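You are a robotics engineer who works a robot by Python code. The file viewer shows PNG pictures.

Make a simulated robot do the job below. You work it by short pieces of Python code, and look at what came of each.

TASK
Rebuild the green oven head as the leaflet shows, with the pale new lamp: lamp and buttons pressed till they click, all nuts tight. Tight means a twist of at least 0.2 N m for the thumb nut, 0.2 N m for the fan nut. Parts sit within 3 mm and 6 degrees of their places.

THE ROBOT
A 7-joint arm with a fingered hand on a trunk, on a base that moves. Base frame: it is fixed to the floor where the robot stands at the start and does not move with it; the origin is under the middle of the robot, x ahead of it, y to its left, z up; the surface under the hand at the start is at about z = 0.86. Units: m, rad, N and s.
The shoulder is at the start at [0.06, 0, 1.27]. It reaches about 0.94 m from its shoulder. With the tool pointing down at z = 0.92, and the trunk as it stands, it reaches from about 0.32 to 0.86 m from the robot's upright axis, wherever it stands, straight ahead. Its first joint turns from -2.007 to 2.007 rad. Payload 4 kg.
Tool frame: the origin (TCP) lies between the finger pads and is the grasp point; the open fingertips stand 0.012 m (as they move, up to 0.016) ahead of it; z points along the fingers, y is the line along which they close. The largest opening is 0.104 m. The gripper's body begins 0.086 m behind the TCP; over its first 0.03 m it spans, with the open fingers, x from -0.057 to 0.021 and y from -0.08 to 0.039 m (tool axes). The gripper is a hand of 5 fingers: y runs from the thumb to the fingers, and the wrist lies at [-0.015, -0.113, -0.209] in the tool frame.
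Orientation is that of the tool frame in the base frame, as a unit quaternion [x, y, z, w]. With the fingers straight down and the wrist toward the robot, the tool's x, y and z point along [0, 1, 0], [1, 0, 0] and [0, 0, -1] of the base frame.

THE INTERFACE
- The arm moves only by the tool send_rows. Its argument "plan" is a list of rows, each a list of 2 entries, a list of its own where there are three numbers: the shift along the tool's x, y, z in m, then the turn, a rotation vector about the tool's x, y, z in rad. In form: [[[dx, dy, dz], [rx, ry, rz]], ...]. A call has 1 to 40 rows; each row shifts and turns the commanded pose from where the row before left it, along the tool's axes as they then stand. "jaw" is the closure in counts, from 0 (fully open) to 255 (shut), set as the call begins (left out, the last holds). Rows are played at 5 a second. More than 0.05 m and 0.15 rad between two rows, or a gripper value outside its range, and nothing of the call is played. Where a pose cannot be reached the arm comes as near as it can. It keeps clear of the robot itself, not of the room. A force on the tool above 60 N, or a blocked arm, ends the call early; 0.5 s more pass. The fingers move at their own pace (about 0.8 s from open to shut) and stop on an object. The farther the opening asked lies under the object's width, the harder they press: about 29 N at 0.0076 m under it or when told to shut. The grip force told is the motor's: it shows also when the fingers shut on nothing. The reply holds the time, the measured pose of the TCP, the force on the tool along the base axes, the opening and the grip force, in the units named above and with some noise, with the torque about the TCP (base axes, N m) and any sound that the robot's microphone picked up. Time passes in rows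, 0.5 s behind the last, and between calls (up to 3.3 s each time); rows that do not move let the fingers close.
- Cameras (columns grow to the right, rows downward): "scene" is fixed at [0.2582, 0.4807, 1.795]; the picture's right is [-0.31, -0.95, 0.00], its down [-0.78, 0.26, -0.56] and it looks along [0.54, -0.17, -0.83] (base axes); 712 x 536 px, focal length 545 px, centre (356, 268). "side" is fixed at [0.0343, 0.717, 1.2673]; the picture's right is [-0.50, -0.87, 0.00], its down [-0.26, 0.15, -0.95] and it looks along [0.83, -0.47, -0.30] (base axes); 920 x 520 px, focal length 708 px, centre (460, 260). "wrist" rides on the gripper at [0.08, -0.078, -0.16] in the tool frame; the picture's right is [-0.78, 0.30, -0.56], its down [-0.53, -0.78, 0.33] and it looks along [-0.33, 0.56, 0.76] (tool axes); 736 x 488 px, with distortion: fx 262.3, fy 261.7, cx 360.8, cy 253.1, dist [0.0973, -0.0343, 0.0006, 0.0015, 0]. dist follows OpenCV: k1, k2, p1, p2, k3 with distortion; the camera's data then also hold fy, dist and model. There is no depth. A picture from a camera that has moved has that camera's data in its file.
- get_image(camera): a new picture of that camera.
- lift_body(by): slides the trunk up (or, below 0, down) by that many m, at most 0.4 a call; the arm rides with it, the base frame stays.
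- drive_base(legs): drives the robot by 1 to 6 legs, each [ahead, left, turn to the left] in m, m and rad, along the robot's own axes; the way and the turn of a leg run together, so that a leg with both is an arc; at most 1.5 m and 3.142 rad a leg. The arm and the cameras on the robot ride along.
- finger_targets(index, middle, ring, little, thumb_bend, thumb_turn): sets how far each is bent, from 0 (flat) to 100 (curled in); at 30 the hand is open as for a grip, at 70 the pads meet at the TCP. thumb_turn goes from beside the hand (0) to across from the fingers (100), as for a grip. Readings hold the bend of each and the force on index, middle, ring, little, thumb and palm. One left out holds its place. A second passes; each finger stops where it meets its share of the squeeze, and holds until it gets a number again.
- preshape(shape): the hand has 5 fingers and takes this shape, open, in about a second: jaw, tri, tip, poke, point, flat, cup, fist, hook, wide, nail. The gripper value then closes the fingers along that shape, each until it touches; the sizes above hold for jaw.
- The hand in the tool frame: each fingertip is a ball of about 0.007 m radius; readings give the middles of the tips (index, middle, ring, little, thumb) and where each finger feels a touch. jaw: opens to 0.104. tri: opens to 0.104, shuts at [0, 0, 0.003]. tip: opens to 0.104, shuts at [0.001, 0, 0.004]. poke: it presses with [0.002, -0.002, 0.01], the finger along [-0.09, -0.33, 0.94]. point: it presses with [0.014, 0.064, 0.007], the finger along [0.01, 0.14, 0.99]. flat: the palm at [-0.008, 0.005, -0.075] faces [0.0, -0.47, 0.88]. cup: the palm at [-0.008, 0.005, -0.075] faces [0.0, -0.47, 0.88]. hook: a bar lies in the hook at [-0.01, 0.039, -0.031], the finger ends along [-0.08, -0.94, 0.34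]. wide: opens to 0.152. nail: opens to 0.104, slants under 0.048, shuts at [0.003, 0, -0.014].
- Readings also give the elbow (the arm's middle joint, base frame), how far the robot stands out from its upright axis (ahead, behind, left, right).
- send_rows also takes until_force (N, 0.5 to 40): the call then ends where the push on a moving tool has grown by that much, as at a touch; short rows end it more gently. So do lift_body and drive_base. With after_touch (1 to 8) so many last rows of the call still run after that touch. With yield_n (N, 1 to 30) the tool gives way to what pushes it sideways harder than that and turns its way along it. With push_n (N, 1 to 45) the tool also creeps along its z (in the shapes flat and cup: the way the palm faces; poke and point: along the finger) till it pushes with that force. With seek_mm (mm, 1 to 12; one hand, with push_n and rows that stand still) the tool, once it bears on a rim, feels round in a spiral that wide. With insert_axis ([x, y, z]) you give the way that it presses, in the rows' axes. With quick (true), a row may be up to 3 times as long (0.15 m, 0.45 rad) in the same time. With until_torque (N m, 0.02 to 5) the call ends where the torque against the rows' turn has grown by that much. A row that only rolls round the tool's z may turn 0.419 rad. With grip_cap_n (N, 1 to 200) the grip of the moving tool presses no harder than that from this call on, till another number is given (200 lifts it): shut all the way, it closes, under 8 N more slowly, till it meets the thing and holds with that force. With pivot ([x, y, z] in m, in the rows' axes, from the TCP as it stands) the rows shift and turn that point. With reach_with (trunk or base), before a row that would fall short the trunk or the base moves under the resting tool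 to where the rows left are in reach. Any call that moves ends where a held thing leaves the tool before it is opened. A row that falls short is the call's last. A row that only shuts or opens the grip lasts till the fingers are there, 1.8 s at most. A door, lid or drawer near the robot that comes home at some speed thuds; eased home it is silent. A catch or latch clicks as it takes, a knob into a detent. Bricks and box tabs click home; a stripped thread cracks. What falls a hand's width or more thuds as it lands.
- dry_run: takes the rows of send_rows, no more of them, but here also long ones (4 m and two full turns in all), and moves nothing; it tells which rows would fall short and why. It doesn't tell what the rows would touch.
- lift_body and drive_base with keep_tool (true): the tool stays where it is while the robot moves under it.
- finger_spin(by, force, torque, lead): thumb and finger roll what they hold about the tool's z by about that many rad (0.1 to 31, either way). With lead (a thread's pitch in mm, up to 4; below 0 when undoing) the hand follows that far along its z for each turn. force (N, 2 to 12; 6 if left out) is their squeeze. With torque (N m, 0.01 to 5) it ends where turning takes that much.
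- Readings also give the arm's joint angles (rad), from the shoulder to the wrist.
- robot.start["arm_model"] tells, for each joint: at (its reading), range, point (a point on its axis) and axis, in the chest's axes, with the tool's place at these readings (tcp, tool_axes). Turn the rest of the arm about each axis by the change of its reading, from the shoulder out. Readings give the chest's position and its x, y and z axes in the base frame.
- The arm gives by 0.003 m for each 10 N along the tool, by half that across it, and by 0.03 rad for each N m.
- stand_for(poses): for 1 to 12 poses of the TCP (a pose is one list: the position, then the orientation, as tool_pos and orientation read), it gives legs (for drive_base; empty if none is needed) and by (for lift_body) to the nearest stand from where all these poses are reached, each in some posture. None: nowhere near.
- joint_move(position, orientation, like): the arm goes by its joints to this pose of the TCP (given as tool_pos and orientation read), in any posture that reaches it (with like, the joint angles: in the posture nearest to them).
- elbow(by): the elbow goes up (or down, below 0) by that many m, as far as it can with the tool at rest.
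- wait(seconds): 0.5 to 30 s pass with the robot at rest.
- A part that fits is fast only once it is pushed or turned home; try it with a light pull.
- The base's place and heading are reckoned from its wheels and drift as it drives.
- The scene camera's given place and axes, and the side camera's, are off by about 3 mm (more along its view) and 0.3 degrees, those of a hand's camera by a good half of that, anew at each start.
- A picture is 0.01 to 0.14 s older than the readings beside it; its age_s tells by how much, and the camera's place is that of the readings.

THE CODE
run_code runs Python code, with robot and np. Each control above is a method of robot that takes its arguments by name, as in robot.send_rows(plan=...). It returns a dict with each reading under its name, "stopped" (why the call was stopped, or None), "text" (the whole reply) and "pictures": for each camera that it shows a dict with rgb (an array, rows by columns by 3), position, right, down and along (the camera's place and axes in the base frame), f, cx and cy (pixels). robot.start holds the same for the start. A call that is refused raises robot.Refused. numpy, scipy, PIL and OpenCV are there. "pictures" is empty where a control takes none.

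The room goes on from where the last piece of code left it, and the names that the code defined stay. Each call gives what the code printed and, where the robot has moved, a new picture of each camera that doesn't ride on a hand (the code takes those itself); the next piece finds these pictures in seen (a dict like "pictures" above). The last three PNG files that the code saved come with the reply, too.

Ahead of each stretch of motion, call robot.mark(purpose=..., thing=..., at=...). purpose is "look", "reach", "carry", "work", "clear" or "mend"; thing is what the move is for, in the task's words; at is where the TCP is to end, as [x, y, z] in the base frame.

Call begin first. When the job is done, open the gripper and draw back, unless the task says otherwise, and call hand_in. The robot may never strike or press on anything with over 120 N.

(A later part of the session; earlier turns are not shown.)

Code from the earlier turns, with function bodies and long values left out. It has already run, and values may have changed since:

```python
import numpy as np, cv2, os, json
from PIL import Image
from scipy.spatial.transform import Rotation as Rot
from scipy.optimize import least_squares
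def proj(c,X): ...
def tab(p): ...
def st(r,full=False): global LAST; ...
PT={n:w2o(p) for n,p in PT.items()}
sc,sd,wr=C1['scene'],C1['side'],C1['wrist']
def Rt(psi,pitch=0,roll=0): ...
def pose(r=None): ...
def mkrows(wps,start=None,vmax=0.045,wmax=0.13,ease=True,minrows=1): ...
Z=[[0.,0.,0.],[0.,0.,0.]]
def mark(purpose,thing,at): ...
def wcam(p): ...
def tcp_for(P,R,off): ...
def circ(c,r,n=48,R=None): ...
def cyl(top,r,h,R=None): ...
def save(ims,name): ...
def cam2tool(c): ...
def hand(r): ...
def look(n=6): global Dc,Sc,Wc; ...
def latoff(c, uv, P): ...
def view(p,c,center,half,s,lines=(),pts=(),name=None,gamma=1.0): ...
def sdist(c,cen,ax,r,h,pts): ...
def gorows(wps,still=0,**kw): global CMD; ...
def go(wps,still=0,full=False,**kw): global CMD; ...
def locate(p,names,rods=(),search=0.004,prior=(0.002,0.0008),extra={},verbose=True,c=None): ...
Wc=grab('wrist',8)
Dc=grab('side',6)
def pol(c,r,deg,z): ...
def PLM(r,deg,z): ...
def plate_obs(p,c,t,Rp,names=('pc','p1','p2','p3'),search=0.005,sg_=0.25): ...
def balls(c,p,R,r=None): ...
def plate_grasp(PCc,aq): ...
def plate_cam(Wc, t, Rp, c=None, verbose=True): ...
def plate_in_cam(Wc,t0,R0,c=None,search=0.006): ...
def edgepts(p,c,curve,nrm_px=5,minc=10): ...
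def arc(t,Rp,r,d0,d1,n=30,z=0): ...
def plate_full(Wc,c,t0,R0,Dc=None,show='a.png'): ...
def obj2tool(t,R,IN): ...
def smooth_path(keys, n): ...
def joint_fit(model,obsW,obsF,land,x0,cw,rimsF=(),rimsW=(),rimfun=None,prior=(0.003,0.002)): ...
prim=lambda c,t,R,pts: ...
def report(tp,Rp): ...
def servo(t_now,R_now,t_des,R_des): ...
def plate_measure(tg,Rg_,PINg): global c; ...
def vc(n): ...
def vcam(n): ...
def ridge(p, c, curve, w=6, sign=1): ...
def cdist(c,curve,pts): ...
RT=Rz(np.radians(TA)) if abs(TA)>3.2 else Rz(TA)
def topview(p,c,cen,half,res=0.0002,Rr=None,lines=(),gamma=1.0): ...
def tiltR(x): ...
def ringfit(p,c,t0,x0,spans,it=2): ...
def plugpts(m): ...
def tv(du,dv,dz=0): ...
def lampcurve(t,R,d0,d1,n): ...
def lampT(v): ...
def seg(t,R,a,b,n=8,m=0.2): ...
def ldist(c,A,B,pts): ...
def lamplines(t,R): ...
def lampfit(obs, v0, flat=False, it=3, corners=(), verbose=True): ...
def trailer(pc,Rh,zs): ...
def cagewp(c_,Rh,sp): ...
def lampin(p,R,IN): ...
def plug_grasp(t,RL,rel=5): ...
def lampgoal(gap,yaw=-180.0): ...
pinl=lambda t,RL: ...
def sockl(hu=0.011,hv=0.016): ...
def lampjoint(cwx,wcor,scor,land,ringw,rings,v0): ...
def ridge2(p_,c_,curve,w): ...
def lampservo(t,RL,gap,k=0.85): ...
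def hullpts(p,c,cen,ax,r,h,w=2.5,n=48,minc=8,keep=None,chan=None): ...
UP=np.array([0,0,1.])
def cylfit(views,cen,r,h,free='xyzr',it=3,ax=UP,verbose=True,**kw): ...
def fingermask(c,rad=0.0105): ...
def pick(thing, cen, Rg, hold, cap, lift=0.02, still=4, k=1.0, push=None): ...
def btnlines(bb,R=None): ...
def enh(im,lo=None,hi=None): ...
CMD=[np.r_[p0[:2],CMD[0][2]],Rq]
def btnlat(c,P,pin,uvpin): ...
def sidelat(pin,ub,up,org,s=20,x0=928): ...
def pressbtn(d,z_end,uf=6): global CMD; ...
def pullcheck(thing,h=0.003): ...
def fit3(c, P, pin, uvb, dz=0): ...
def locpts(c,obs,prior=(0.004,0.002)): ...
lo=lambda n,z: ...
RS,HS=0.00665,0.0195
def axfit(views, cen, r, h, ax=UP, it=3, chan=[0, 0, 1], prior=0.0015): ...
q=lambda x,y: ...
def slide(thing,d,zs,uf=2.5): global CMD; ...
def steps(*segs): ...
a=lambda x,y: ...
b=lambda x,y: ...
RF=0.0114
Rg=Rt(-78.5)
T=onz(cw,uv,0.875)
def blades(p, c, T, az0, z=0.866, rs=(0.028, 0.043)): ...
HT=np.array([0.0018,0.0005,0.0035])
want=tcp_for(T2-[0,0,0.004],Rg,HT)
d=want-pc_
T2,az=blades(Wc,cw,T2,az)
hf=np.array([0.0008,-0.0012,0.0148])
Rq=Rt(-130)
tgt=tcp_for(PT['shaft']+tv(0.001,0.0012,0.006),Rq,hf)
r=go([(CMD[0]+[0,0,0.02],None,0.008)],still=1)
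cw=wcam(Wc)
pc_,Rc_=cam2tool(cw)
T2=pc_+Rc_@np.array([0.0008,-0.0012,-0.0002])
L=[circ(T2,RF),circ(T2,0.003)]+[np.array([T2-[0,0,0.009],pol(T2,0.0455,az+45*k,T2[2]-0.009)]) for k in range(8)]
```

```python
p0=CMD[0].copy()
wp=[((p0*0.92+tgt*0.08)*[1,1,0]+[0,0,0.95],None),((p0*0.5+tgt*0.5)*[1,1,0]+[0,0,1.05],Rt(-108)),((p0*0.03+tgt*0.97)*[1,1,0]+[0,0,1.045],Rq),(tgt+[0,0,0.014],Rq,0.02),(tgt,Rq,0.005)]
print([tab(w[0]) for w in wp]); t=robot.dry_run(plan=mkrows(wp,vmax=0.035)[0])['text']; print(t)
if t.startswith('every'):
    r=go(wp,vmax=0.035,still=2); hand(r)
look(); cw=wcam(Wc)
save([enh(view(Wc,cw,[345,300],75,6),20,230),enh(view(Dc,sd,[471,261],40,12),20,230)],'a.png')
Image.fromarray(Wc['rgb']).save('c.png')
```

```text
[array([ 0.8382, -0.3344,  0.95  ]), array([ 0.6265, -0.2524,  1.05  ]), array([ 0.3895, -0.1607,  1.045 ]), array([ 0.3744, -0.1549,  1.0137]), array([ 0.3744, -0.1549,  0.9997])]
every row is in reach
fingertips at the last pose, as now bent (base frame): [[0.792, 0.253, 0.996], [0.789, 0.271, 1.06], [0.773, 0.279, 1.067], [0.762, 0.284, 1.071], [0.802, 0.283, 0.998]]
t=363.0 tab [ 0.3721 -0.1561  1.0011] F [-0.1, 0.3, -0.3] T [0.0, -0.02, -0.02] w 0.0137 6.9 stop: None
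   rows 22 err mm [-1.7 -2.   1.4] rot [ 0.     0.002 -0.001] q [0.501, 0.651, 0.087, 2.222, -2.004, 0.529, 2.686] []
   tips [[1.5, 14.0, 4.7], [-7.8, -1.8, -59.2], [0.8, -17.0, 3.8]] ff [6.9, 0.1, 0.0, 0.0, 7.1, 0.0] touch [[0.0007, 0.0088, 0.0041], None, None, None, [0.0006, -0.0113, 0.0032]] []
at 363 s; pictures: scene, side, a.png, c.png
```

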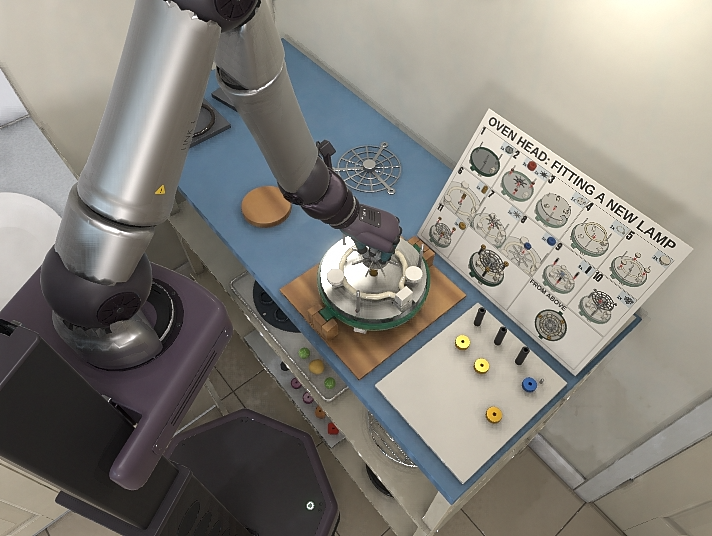

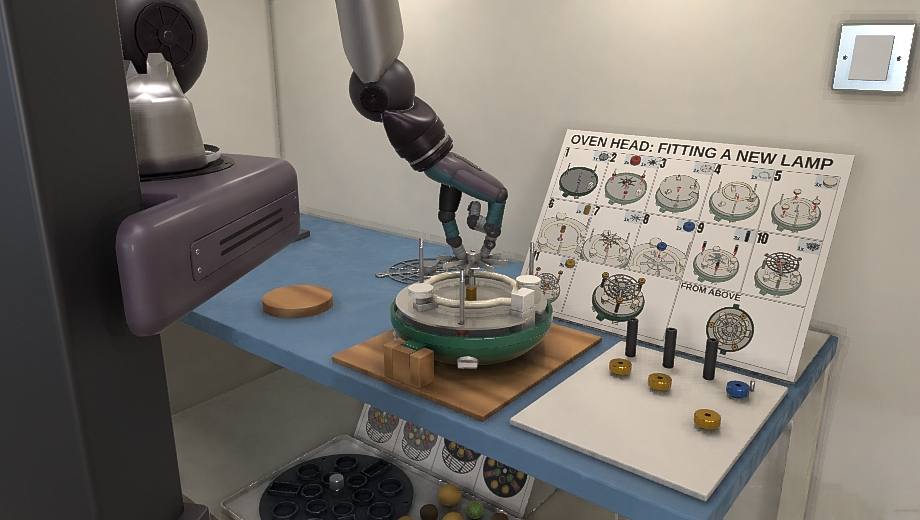

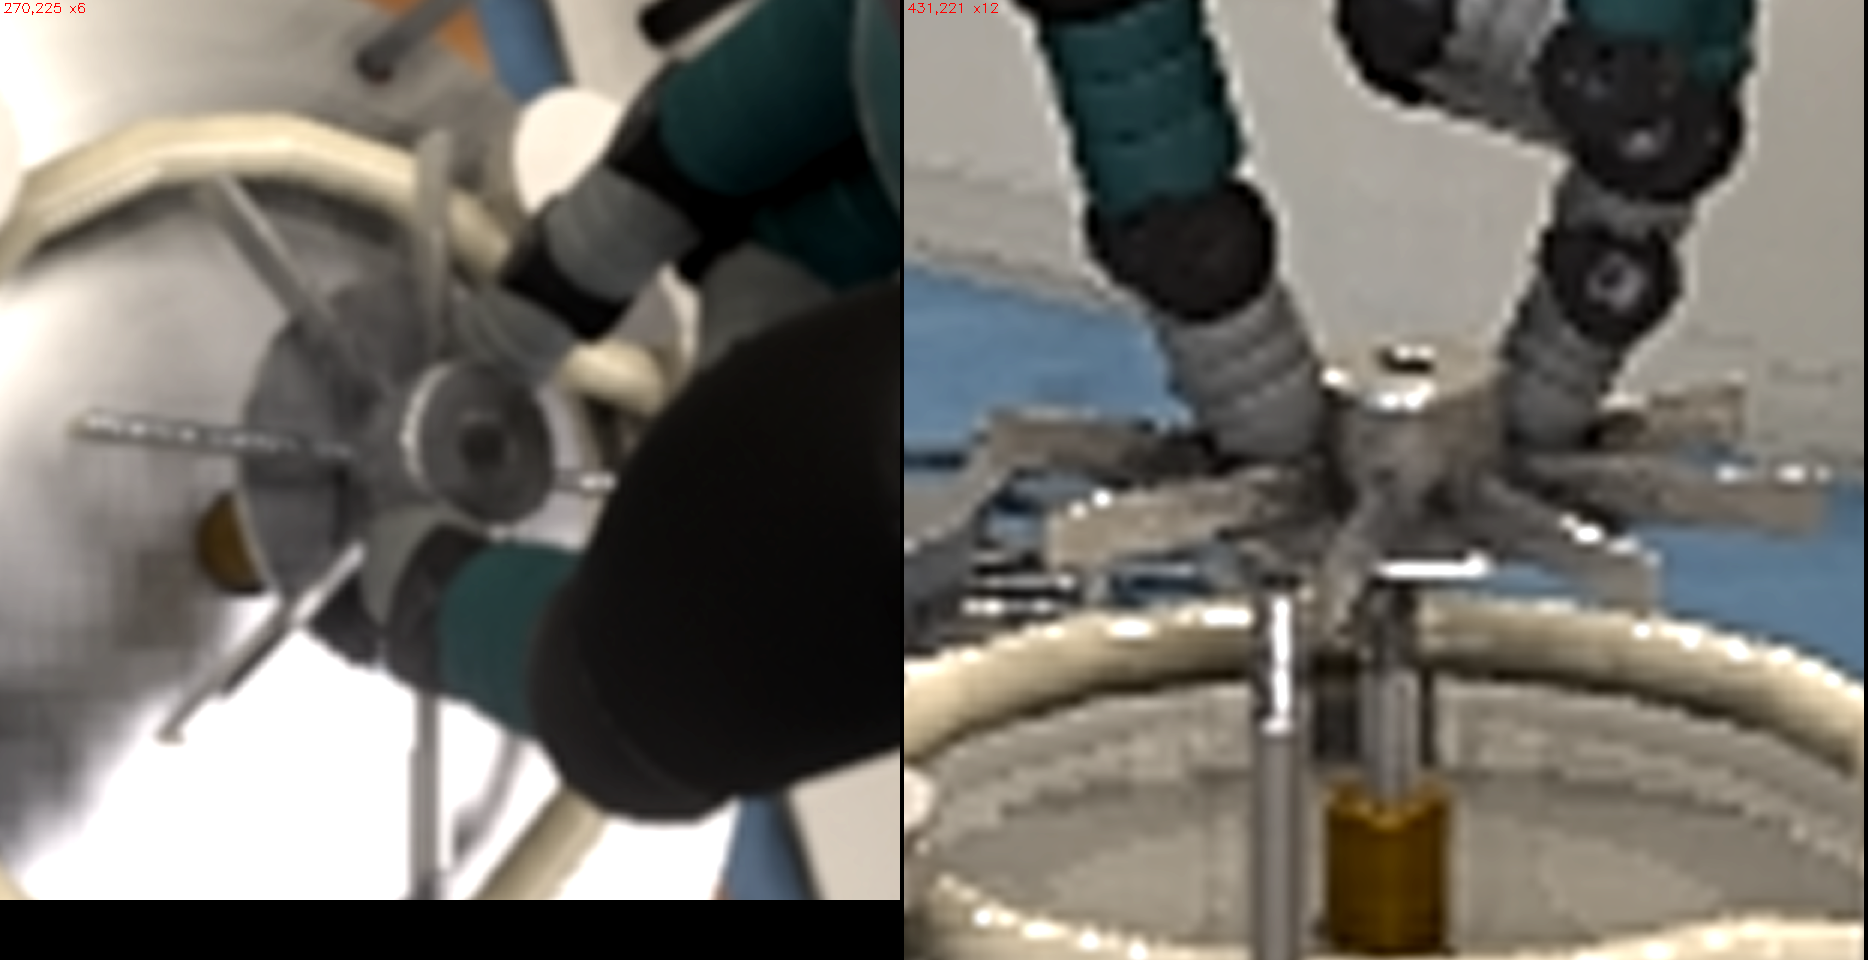

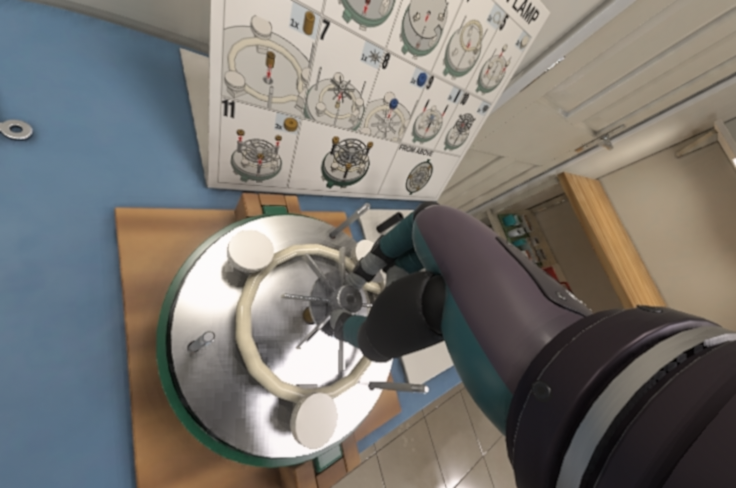

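```python
c2,o=locate(Wc,['sC'],rods=[('sA',0.945,0.985),('sB',0.945,0.985),('sC',0.95,0.985)],c=cw)
qw=lambda x,y: np.array([x,y])/6+[270,225]; qs=lambda x,y: np.array([x-904,y])/12+[431,221]
def fanpts(y):
    Rf=Rot.from_rotvec([y[3],y[4],0]).as_matrix()
    return y[:3],np.array([y[:3]+Rf@(RT@np.array([0.0455*np.cos(y[5]+k*np.pi/4),0.0455*np.sin(y[5]+k*np.pi/4),-0.009])) for k in range(8)]),Rf
def fanfit(c,wt,wh,stp,sh):
    pc_,Rc_=cam2tool(c); y0=np.r_[pc_+Rc_@np.array([0.0008,-0.0012,-0.0002]),0,0,np.radians(80-51.5)]
    _,B,_=fanpts(y0); iw=[np.argmin(np.linalg.norm(proj(c,B)-u,axis=1)) for u in wt]; is_=[np.argmin(np.linalg.norm(proj(sd,B)-u,axis=1)) for u in stp]
    def f(y):
        T,B,Rf=fanpts(y); return np.r_[(proj(c,B[iw])-wt).ravel(),(proj(c,T)-wh)*3,(proj(sd,B[is_])-stp).ravel()*1.5,(proj(sd,T)-sh)*4]
    s=least_squares(f,y0,x_scale=[1e-3]*3+[0.03]*3,loss='soft_l1'); T,B,Rf=fanpts(s.x); foot=T-Rf[:,2]*0.015
    print(iw,is_,np.round(s.fun,1)); print('top',tab(T),'foot',tab(foot),'tilt',np.degrees(RT.T@Rf[:,2])[:2],'foot-shaft',(tab(foot)-tab(PT['shaft']))*1e3); return s.x
wt=np.array([qw(78,425),qw(222,178),qw(438,132),qw(170,733)]); stp=np.array([qs(990,420),qs(1828,470),qs(1745,388),qs(1050,520),qs(1655,565)])
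y=fanfit(c2,wt,qw(483,443),stp,qs(1410,360))
T,B,Rf=fanpts(y); L=[circ(T,0.0108,R=Rf),circ(T-Rf[:,2]*0.0145,0.025,R=Rf)]+cyl(PT['shaft']*[1,1,0]+[0,0,0.9515],RS,0.0145)+cyl(PT['shaft'],0.0028,0.027)
save([view(Wc,c2,[345,300],75,6,L,pts=B),view(Dc,sd,[471,261],40,12,L,pts=B)],'a.png')
```

```text
cam corr [-0.0025  0.0014  0.0063  0.0004 -0.0003  0.0003] {'sC': [0.1, -0.1]} [('sA', np.float64(0.22), np.float64(2.95)), ('sB', np.float64(-0.16), np.float64(2.95)), ('sC', np.float64(-0.04), np.float64(2.95))]
[np.int64(7), np.int64(6), np.int64(5), np.int64(0)] [np.int64(0), np.int64(4), np.int64(5), np.int64(1), np.int64(3)] [ 1.7 -0.7 -0.8 -0.5  0.6 -0.4  2.5  0.  -0.2 -0.1  0.9  0.1 -0.9  0.4 -0.7 -0.6  0.4 -0.8 -0.1 -1.4 -1.2  2.5]
top [ 0.3737 -0.1569  1.0017] foot [ 0.3737 -0.1568  0.9867] tilt [ 0.0455 -0.4836] foot-shaft [-1.1015 -1.1079  7.8132]
at 363 s; pictures: a.png
```

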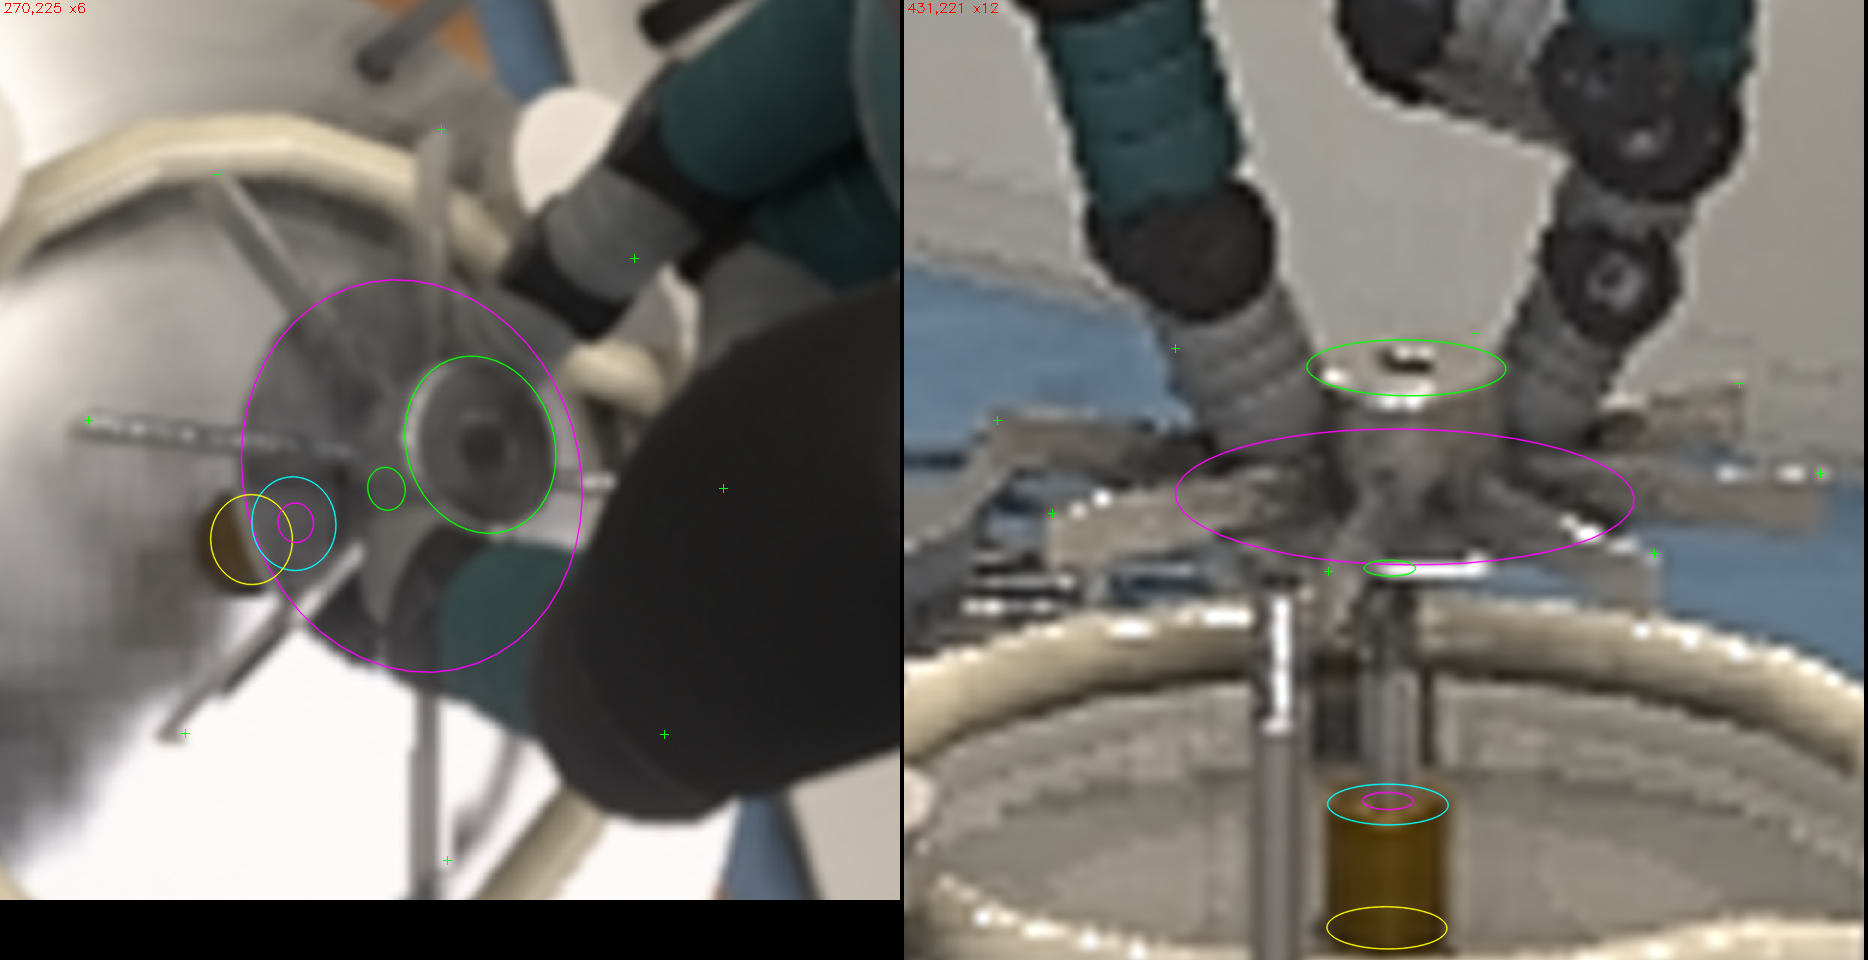

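```python
Image.fromarray(enh(view(Wc,c2,[325,310],(50,70),12),40,255)).save('a.png')
Image.fromarray(enh(view(Dc,sd,[471,262],(40,18),22),20,200)).save('b.png')
```

```text
at 363 s; pictures: a.png, b.png
```

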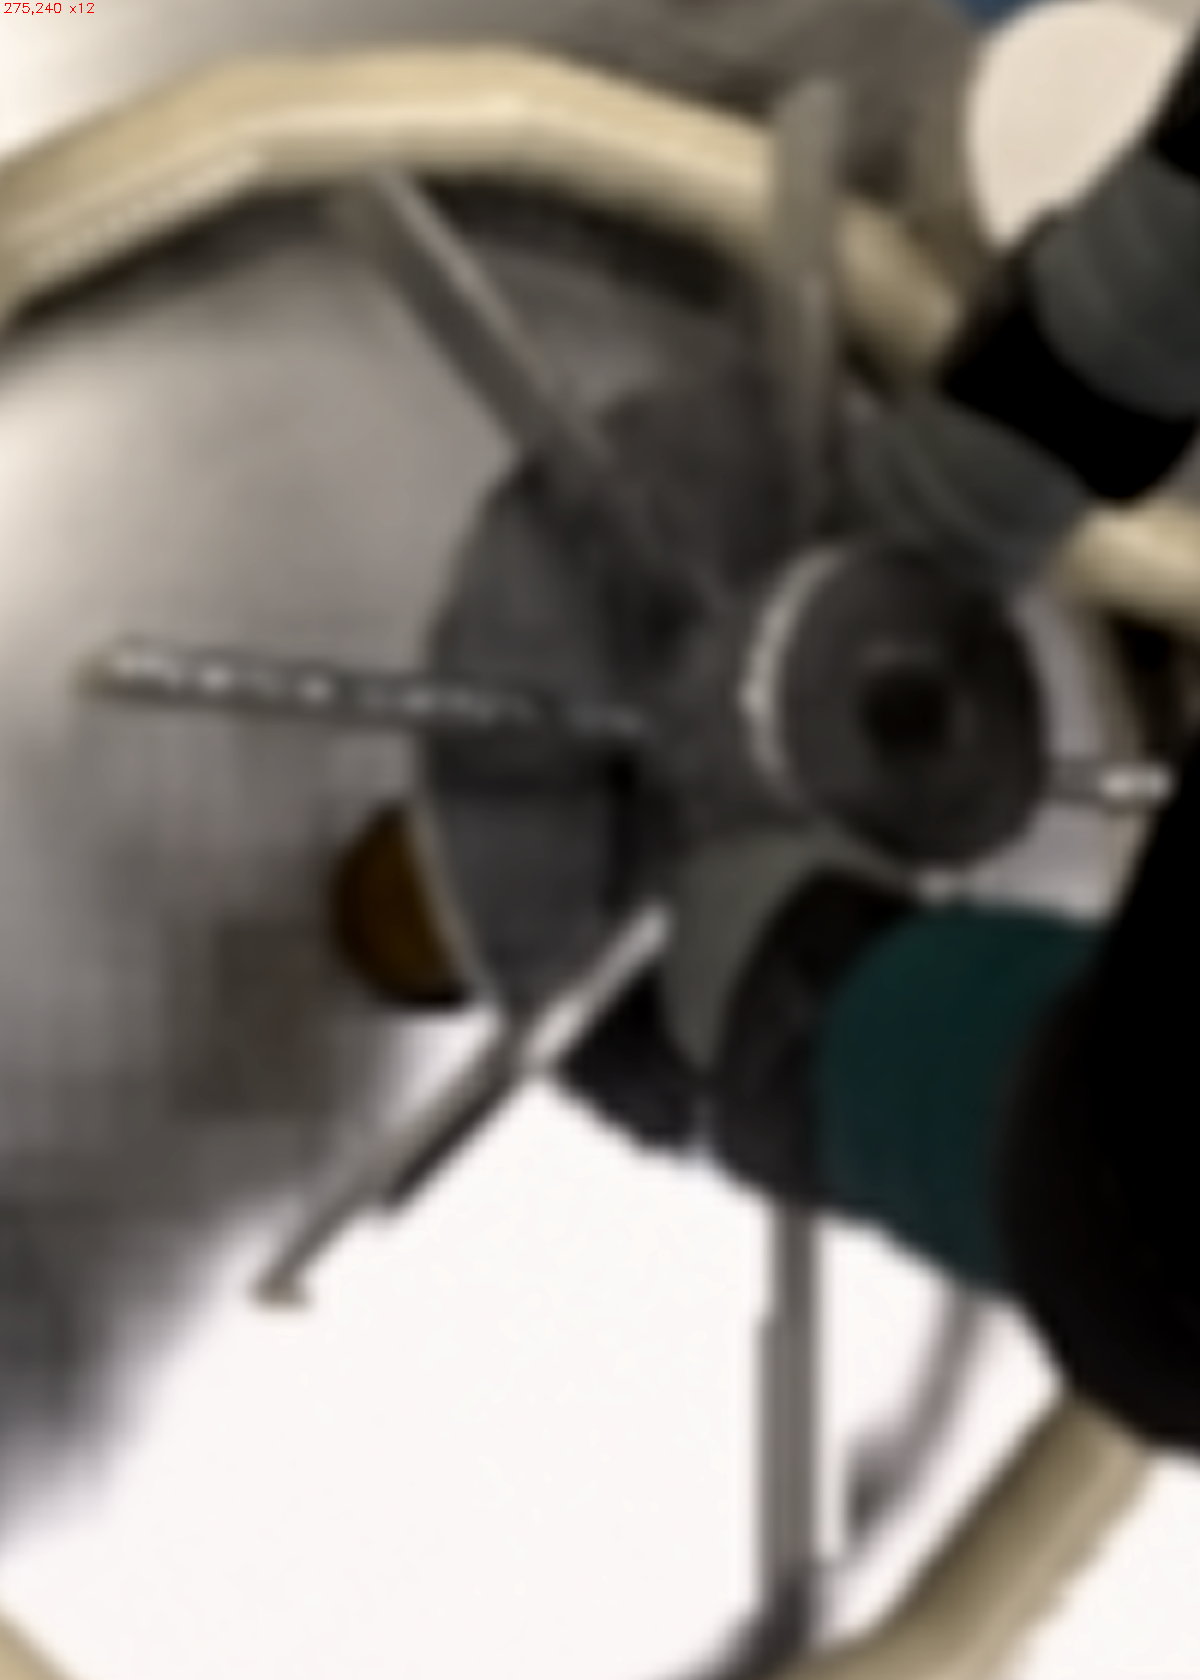

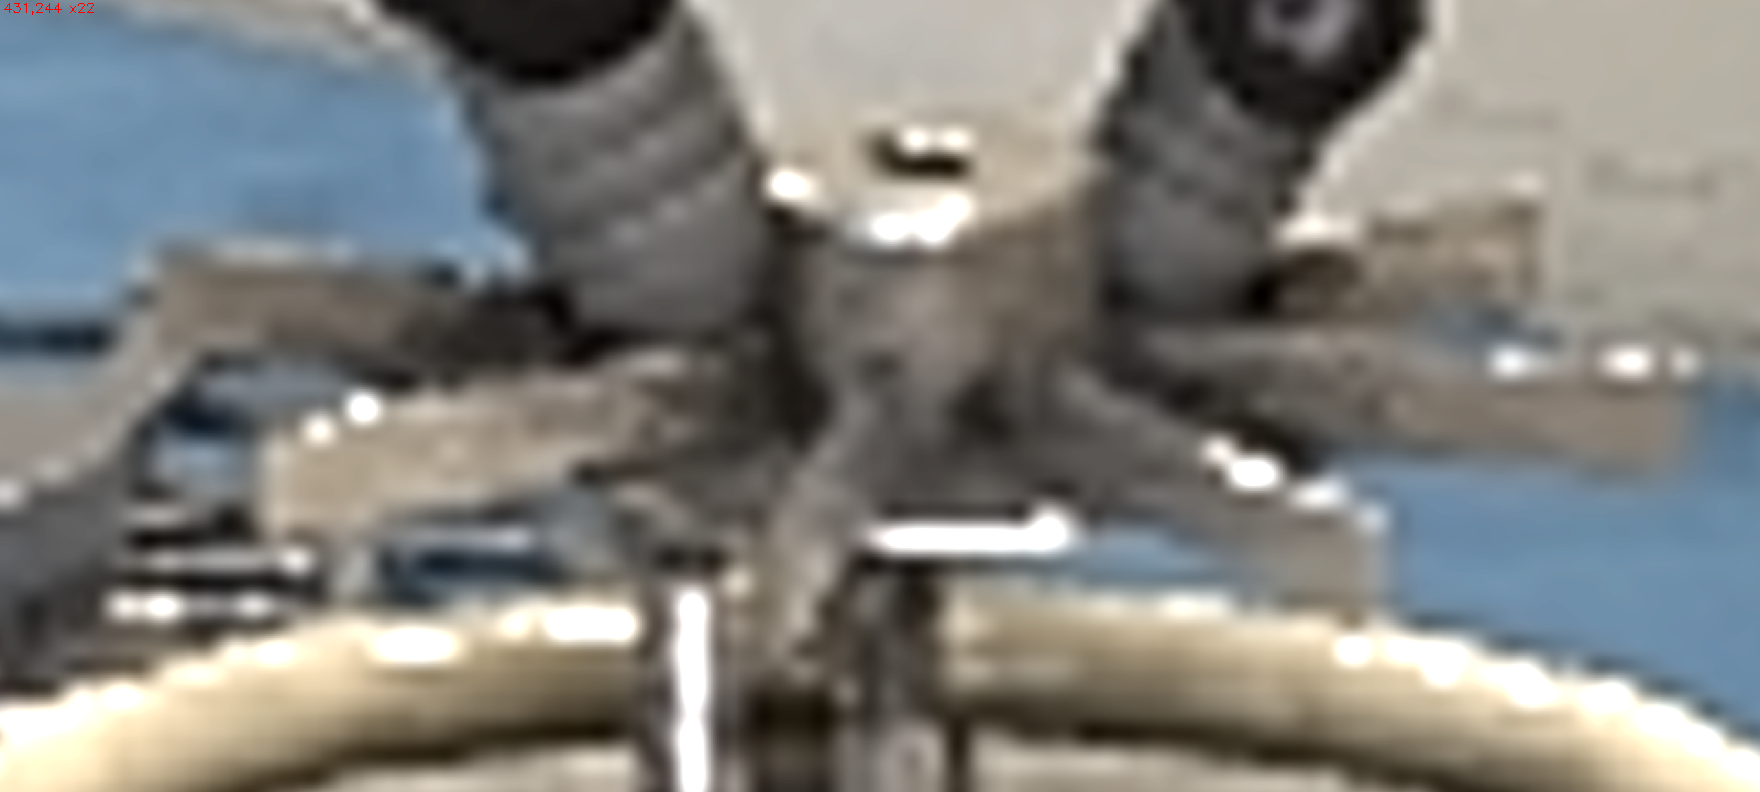

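```python
qw=lambda x,y: np.array([x,y])/12+[275,240]; qs=lambda x,y: np.array([x,y])/22+[431,244]
wt=np.array([qw(118,660),qw(385,175),qw(825,82),qw(315,1290),qw(832,1560)]); stp=np.array([qs(155,250),qs(1695,360),qs(1540,200),qs(258,438),qs(1380,520),qs(778,570)])
y=fanfit(c2,wt,qw(908,712),stp,qs(920,160))
# the sleeve's foot as a check on the shaft's line in this picture
Pp=np.array([qw(400,803),qw(355,835),qw(335,895),qw(348,950),qw(385,985)])
for c in (cw,c2):
    s=least_squares(lambda v:sdist(c,np.array([v[0],v[1],0.9425]),UP,RS,0.018,Pp),PT['shaft'][:2],x_scale=1e-3); print(tab(np.r_[s.x,0])-tab(PT['shaft']),s.fun)
print(latoff(sd,qs(892,740),PT['shaft']))
```

```text
[np.int64(7), np.int64(6), np.int64(5), np.int64(0), np.int64(1)] [np.int64(0), np.int64(4), np.int64(5), np.int64(1), np.int64(3), np.int64(2)] [ 0.4  0.2 -0.4 -0.6  0.2 -0.1 -0.   0.2  0.2 -1.1  0.3 -0.2  0.8  0.3 -1.3  0.4 -0.9 -0.8  0.7 -0.  -0.7  0.1 -0.4 -1.2 -0.5  0.9]
top [ 0.3737 -0.1565  1.002 ] foot [ 0.3739 -0.1566  0.987 ] tilt [-1.04    0.2442] foot-shaft [-0.8277 -0.905   8.0773]
[ 0.0005 -0.0007 -0.9789] [ 0.3278  0.0237 -0.2485 -0.0179  0.3151]
[ 0.0007 -0.0008 -0.9789] [ 0.3336  0.0251 -0.2531 -0.0195  0.3221]
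(np.float64(0.0001719613626160002), np.float64(0.9660352262856922))
at 363 s; pictures: none, as the robot has not moved
```

```python
d=tv(-0.001,-0.0005,0)
tgt=CMD[0]-0.7*d+[0,0,-0.006]
r=gorows([(CMD[0]-0.5*d+[0,0,-0.003],None),(tgt,None)],still=2)
Wp=Wc; look(); cw=wcam(Wc)
c2,o=locate(Wc,['sC'],rods=[('sA',0.945,0.985),('sB',0.945,0.985),('sC',0.95,0.985)],c=cw)
Image.fromarray(enh(view(Wc,c2,[325,310],(50,70),12),40,255)[400:1200]).save('a.png')
Image.fromarray(enh(view(Dc,sd,[471,267],(40,18),22),20,200)).save('b.png')
pc_,Rc_=cam2tool(c2); print(tab(pc_))
```

```text
t=363.8 tab [ 0.3744 -0.1565  0.9946] F [-0.6, -0.4, -0.4] T [-0.01, 0.02, 0.01] w 0.0137 6.8 stop: None
   err mm [ 0.1 -2.1  0.9] rot [ 0.     0.    -0.001] q [0.503, 0.674, 0.094, 2.217, -2.028, 0.543, 2.714] []
   cam corr [-0.0021 -0.0001  0.0092  0.0009 -0.0003 -0.0007] {'sC': [-0.1, -0.1]} [('sA', np.float64(0.18), np.float64(2.9)), ('sB', np.float64(-0.15), np.float64(2.85)), ('sC', np.float64(-0.04), np.float64(2.8))]
[ 0.3731 -0.1565  0.9953]
at 364 s; pictures: scene, side, a.png, b.png
```

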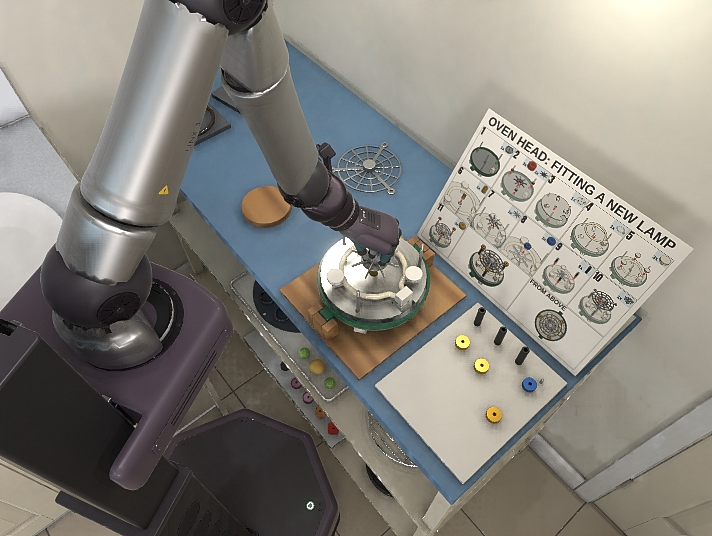

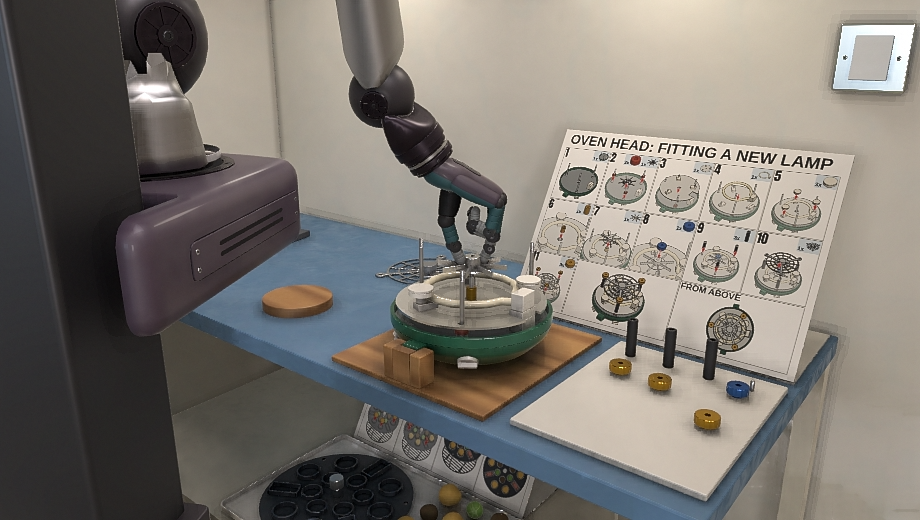

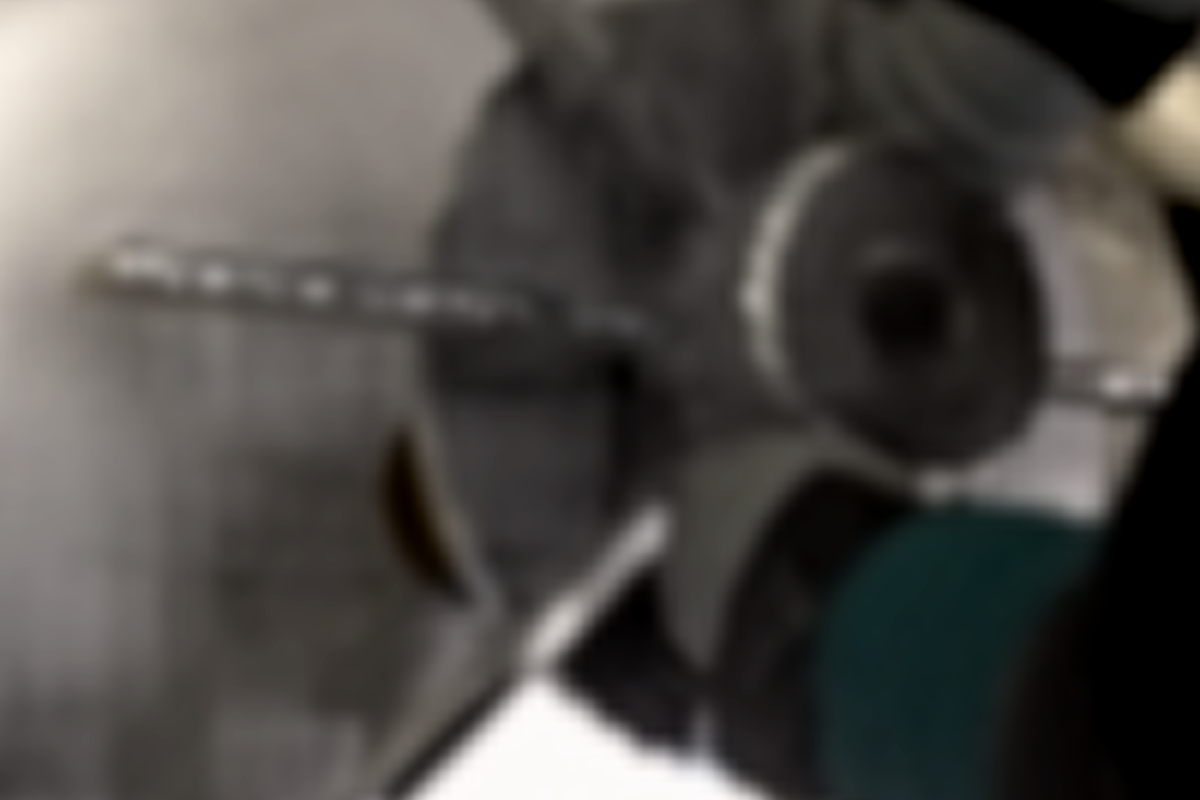

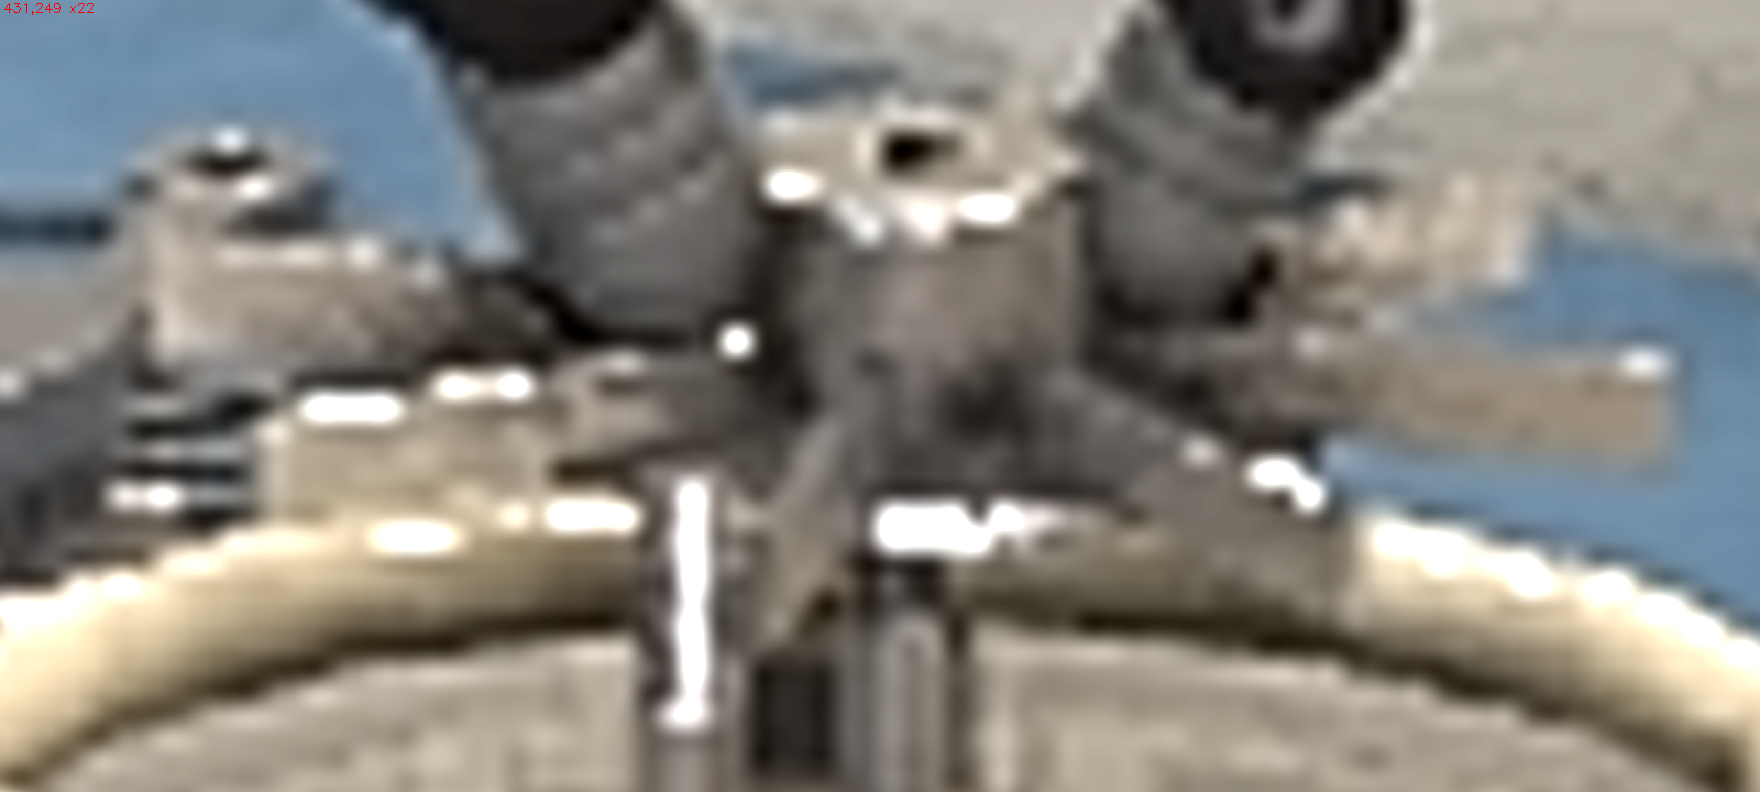

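```python
qs=lambda x,y: np.array([x,y])/22+[431,249]
stp=np.array([qs(148,245),qs(1675,355),qs(1528,195),qs(255,432),qs(1360,512),qs(768,565)])
y=fanfit(c2,wt,qw(908,712),stp,qs(908,152))
```

```text
[np.int64(7), np.int64(6), np.int64(5), np.int64(0), np.int64(1)] [np.int64(0), np.int64(4), np.int64(5), np.int64(1), np.int64(3), np.int64(2)] [ 0.4  0.3 -0.4 -0.4  0.2  0.1 -0.1  0.1  0.1 -1.1 -0.   0.2  0.9 -0.1 -0.7  0.1 -0.6 -1.3  0.3 -0.2 -0.2  0.2 -0.4 -1.2  0.2  0.6]
top [ 0.3745 -0.1569  0.9955] foot [ 0.3747 -0.157   0.9805] tilt [-0.9954  0.3431] foot-shaft [-0.0082 -1.2982  1.6141]
at 364 s; pictures: none, as the robot has not moved
```

```python
r=slide('silver fan',tv(-0.0001,-0.0010,0),[0.0004]+steps((0.005,0.001),(0.018,0.0018),(0.026,0.003),(0.032,0.0012)))
look(); cw=wcam(Wc)
save([enh(view(Wc,cw,[345,300],75,6),20,230),enh(view(Dc,sd,[471,275],40,12),20,230)],'a.png')
```

```text
t=366.9 tab [ 0.3741 -0.1554  0.9816] F [0.3, 0.6, 1.1] T [0.0, 0.01, -0.01] w 0.0127 7.4 stop: stopped in row 13: the force on the tool changed by as much as was asked; the commanded pose now lies on the row's line, as far along as the tool got
   err mm [-0.3 -2.2 19.9] rot [ 0.002 -0.    -0.001] q [0.515, 0.719, 0.106, 2.21, -2.08, 0.569, 2.766] []
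   tips [[1.1, 13.3, 4.4], [-7.8, -1.8, -59.2], [1.7, -17.5, 2.6]] ff [6.7, 0.0, 0.1, 0.1, 7.3, 0.0] touch [[0.0015, 0.0085, 0.0055], None, None, None, [0.0006, -0.0108, 0.0035]] []
at 367 s; pictures: scene, side, a.png
```

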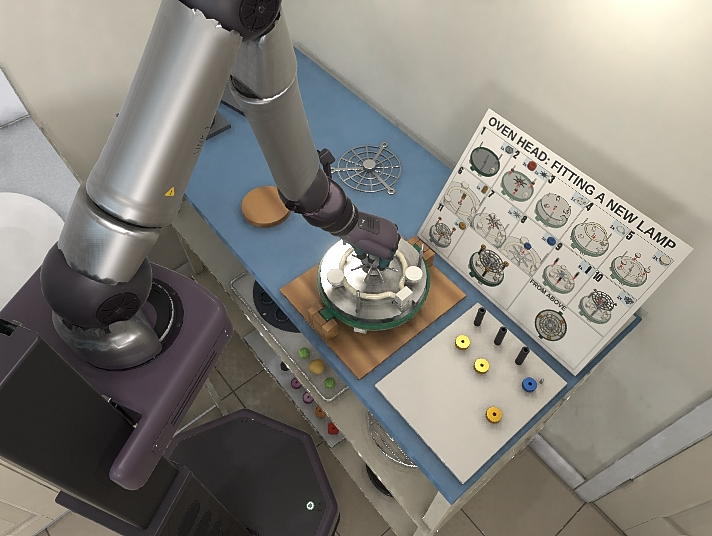

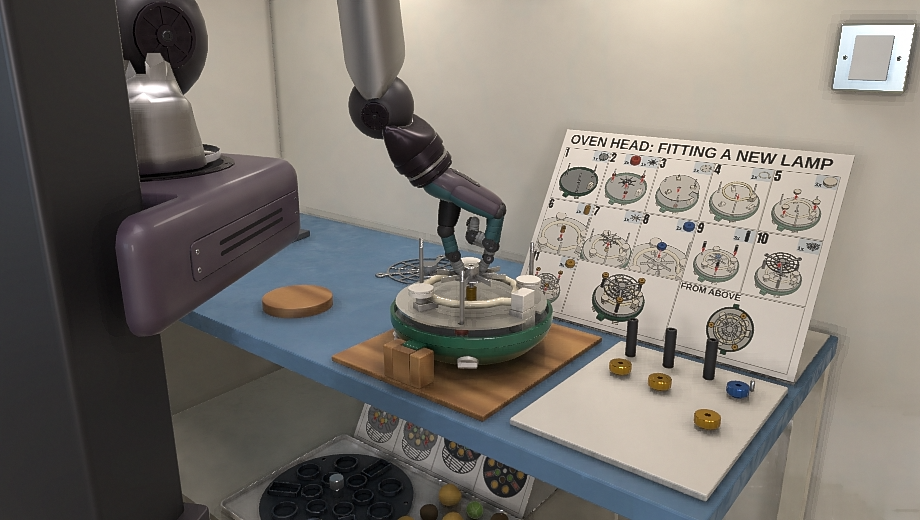

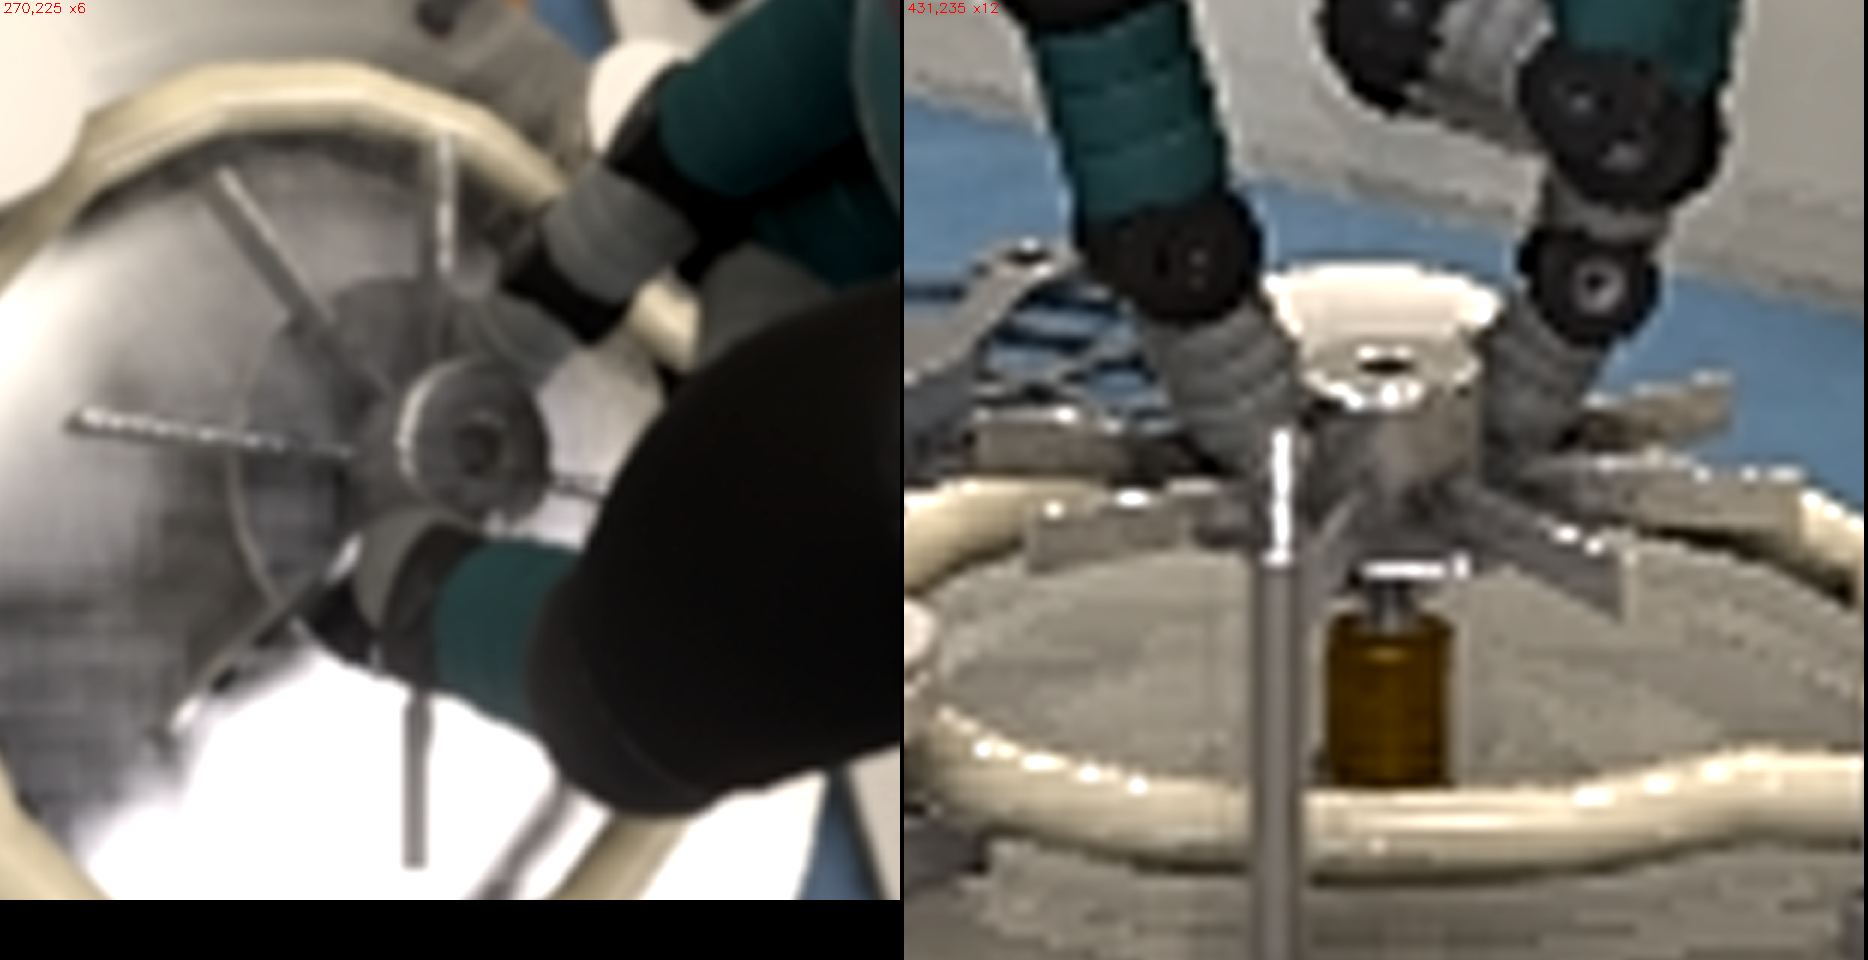

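```python
c2,o=locate(Wc,['sC'],rods=[('sA',0.945,0.985),('sB',0.945,0.985),('sC',0.95,0.985)],c=cw)
Image.fromarray(enh(view(Wc,c2,[325,310],(50,70),12),40,255)).save('a.png')
Image.fromarray(enh(view(Dc,sd,[471,277],(40,18),22),20,200)).save('b.png')
pc_,Rc_=cam2tool(c2); print(tab(pc_))
```

```text
cam corr [-0.0011  0.0007  0.0065  0.001  -0.0015  0.0001] {'sC': [0.0, -0.1]} [('sA', np.float64(0.23), np.float64(2.8)), ('sB', np.float64(-0.16), np.float64(2.9)), ('sC', np.float64(-0.02), np.float64(2.8))]
[ 0.3734 -0.1553  0.982 ]
at 367 s; pictures: a.png, b.png
```

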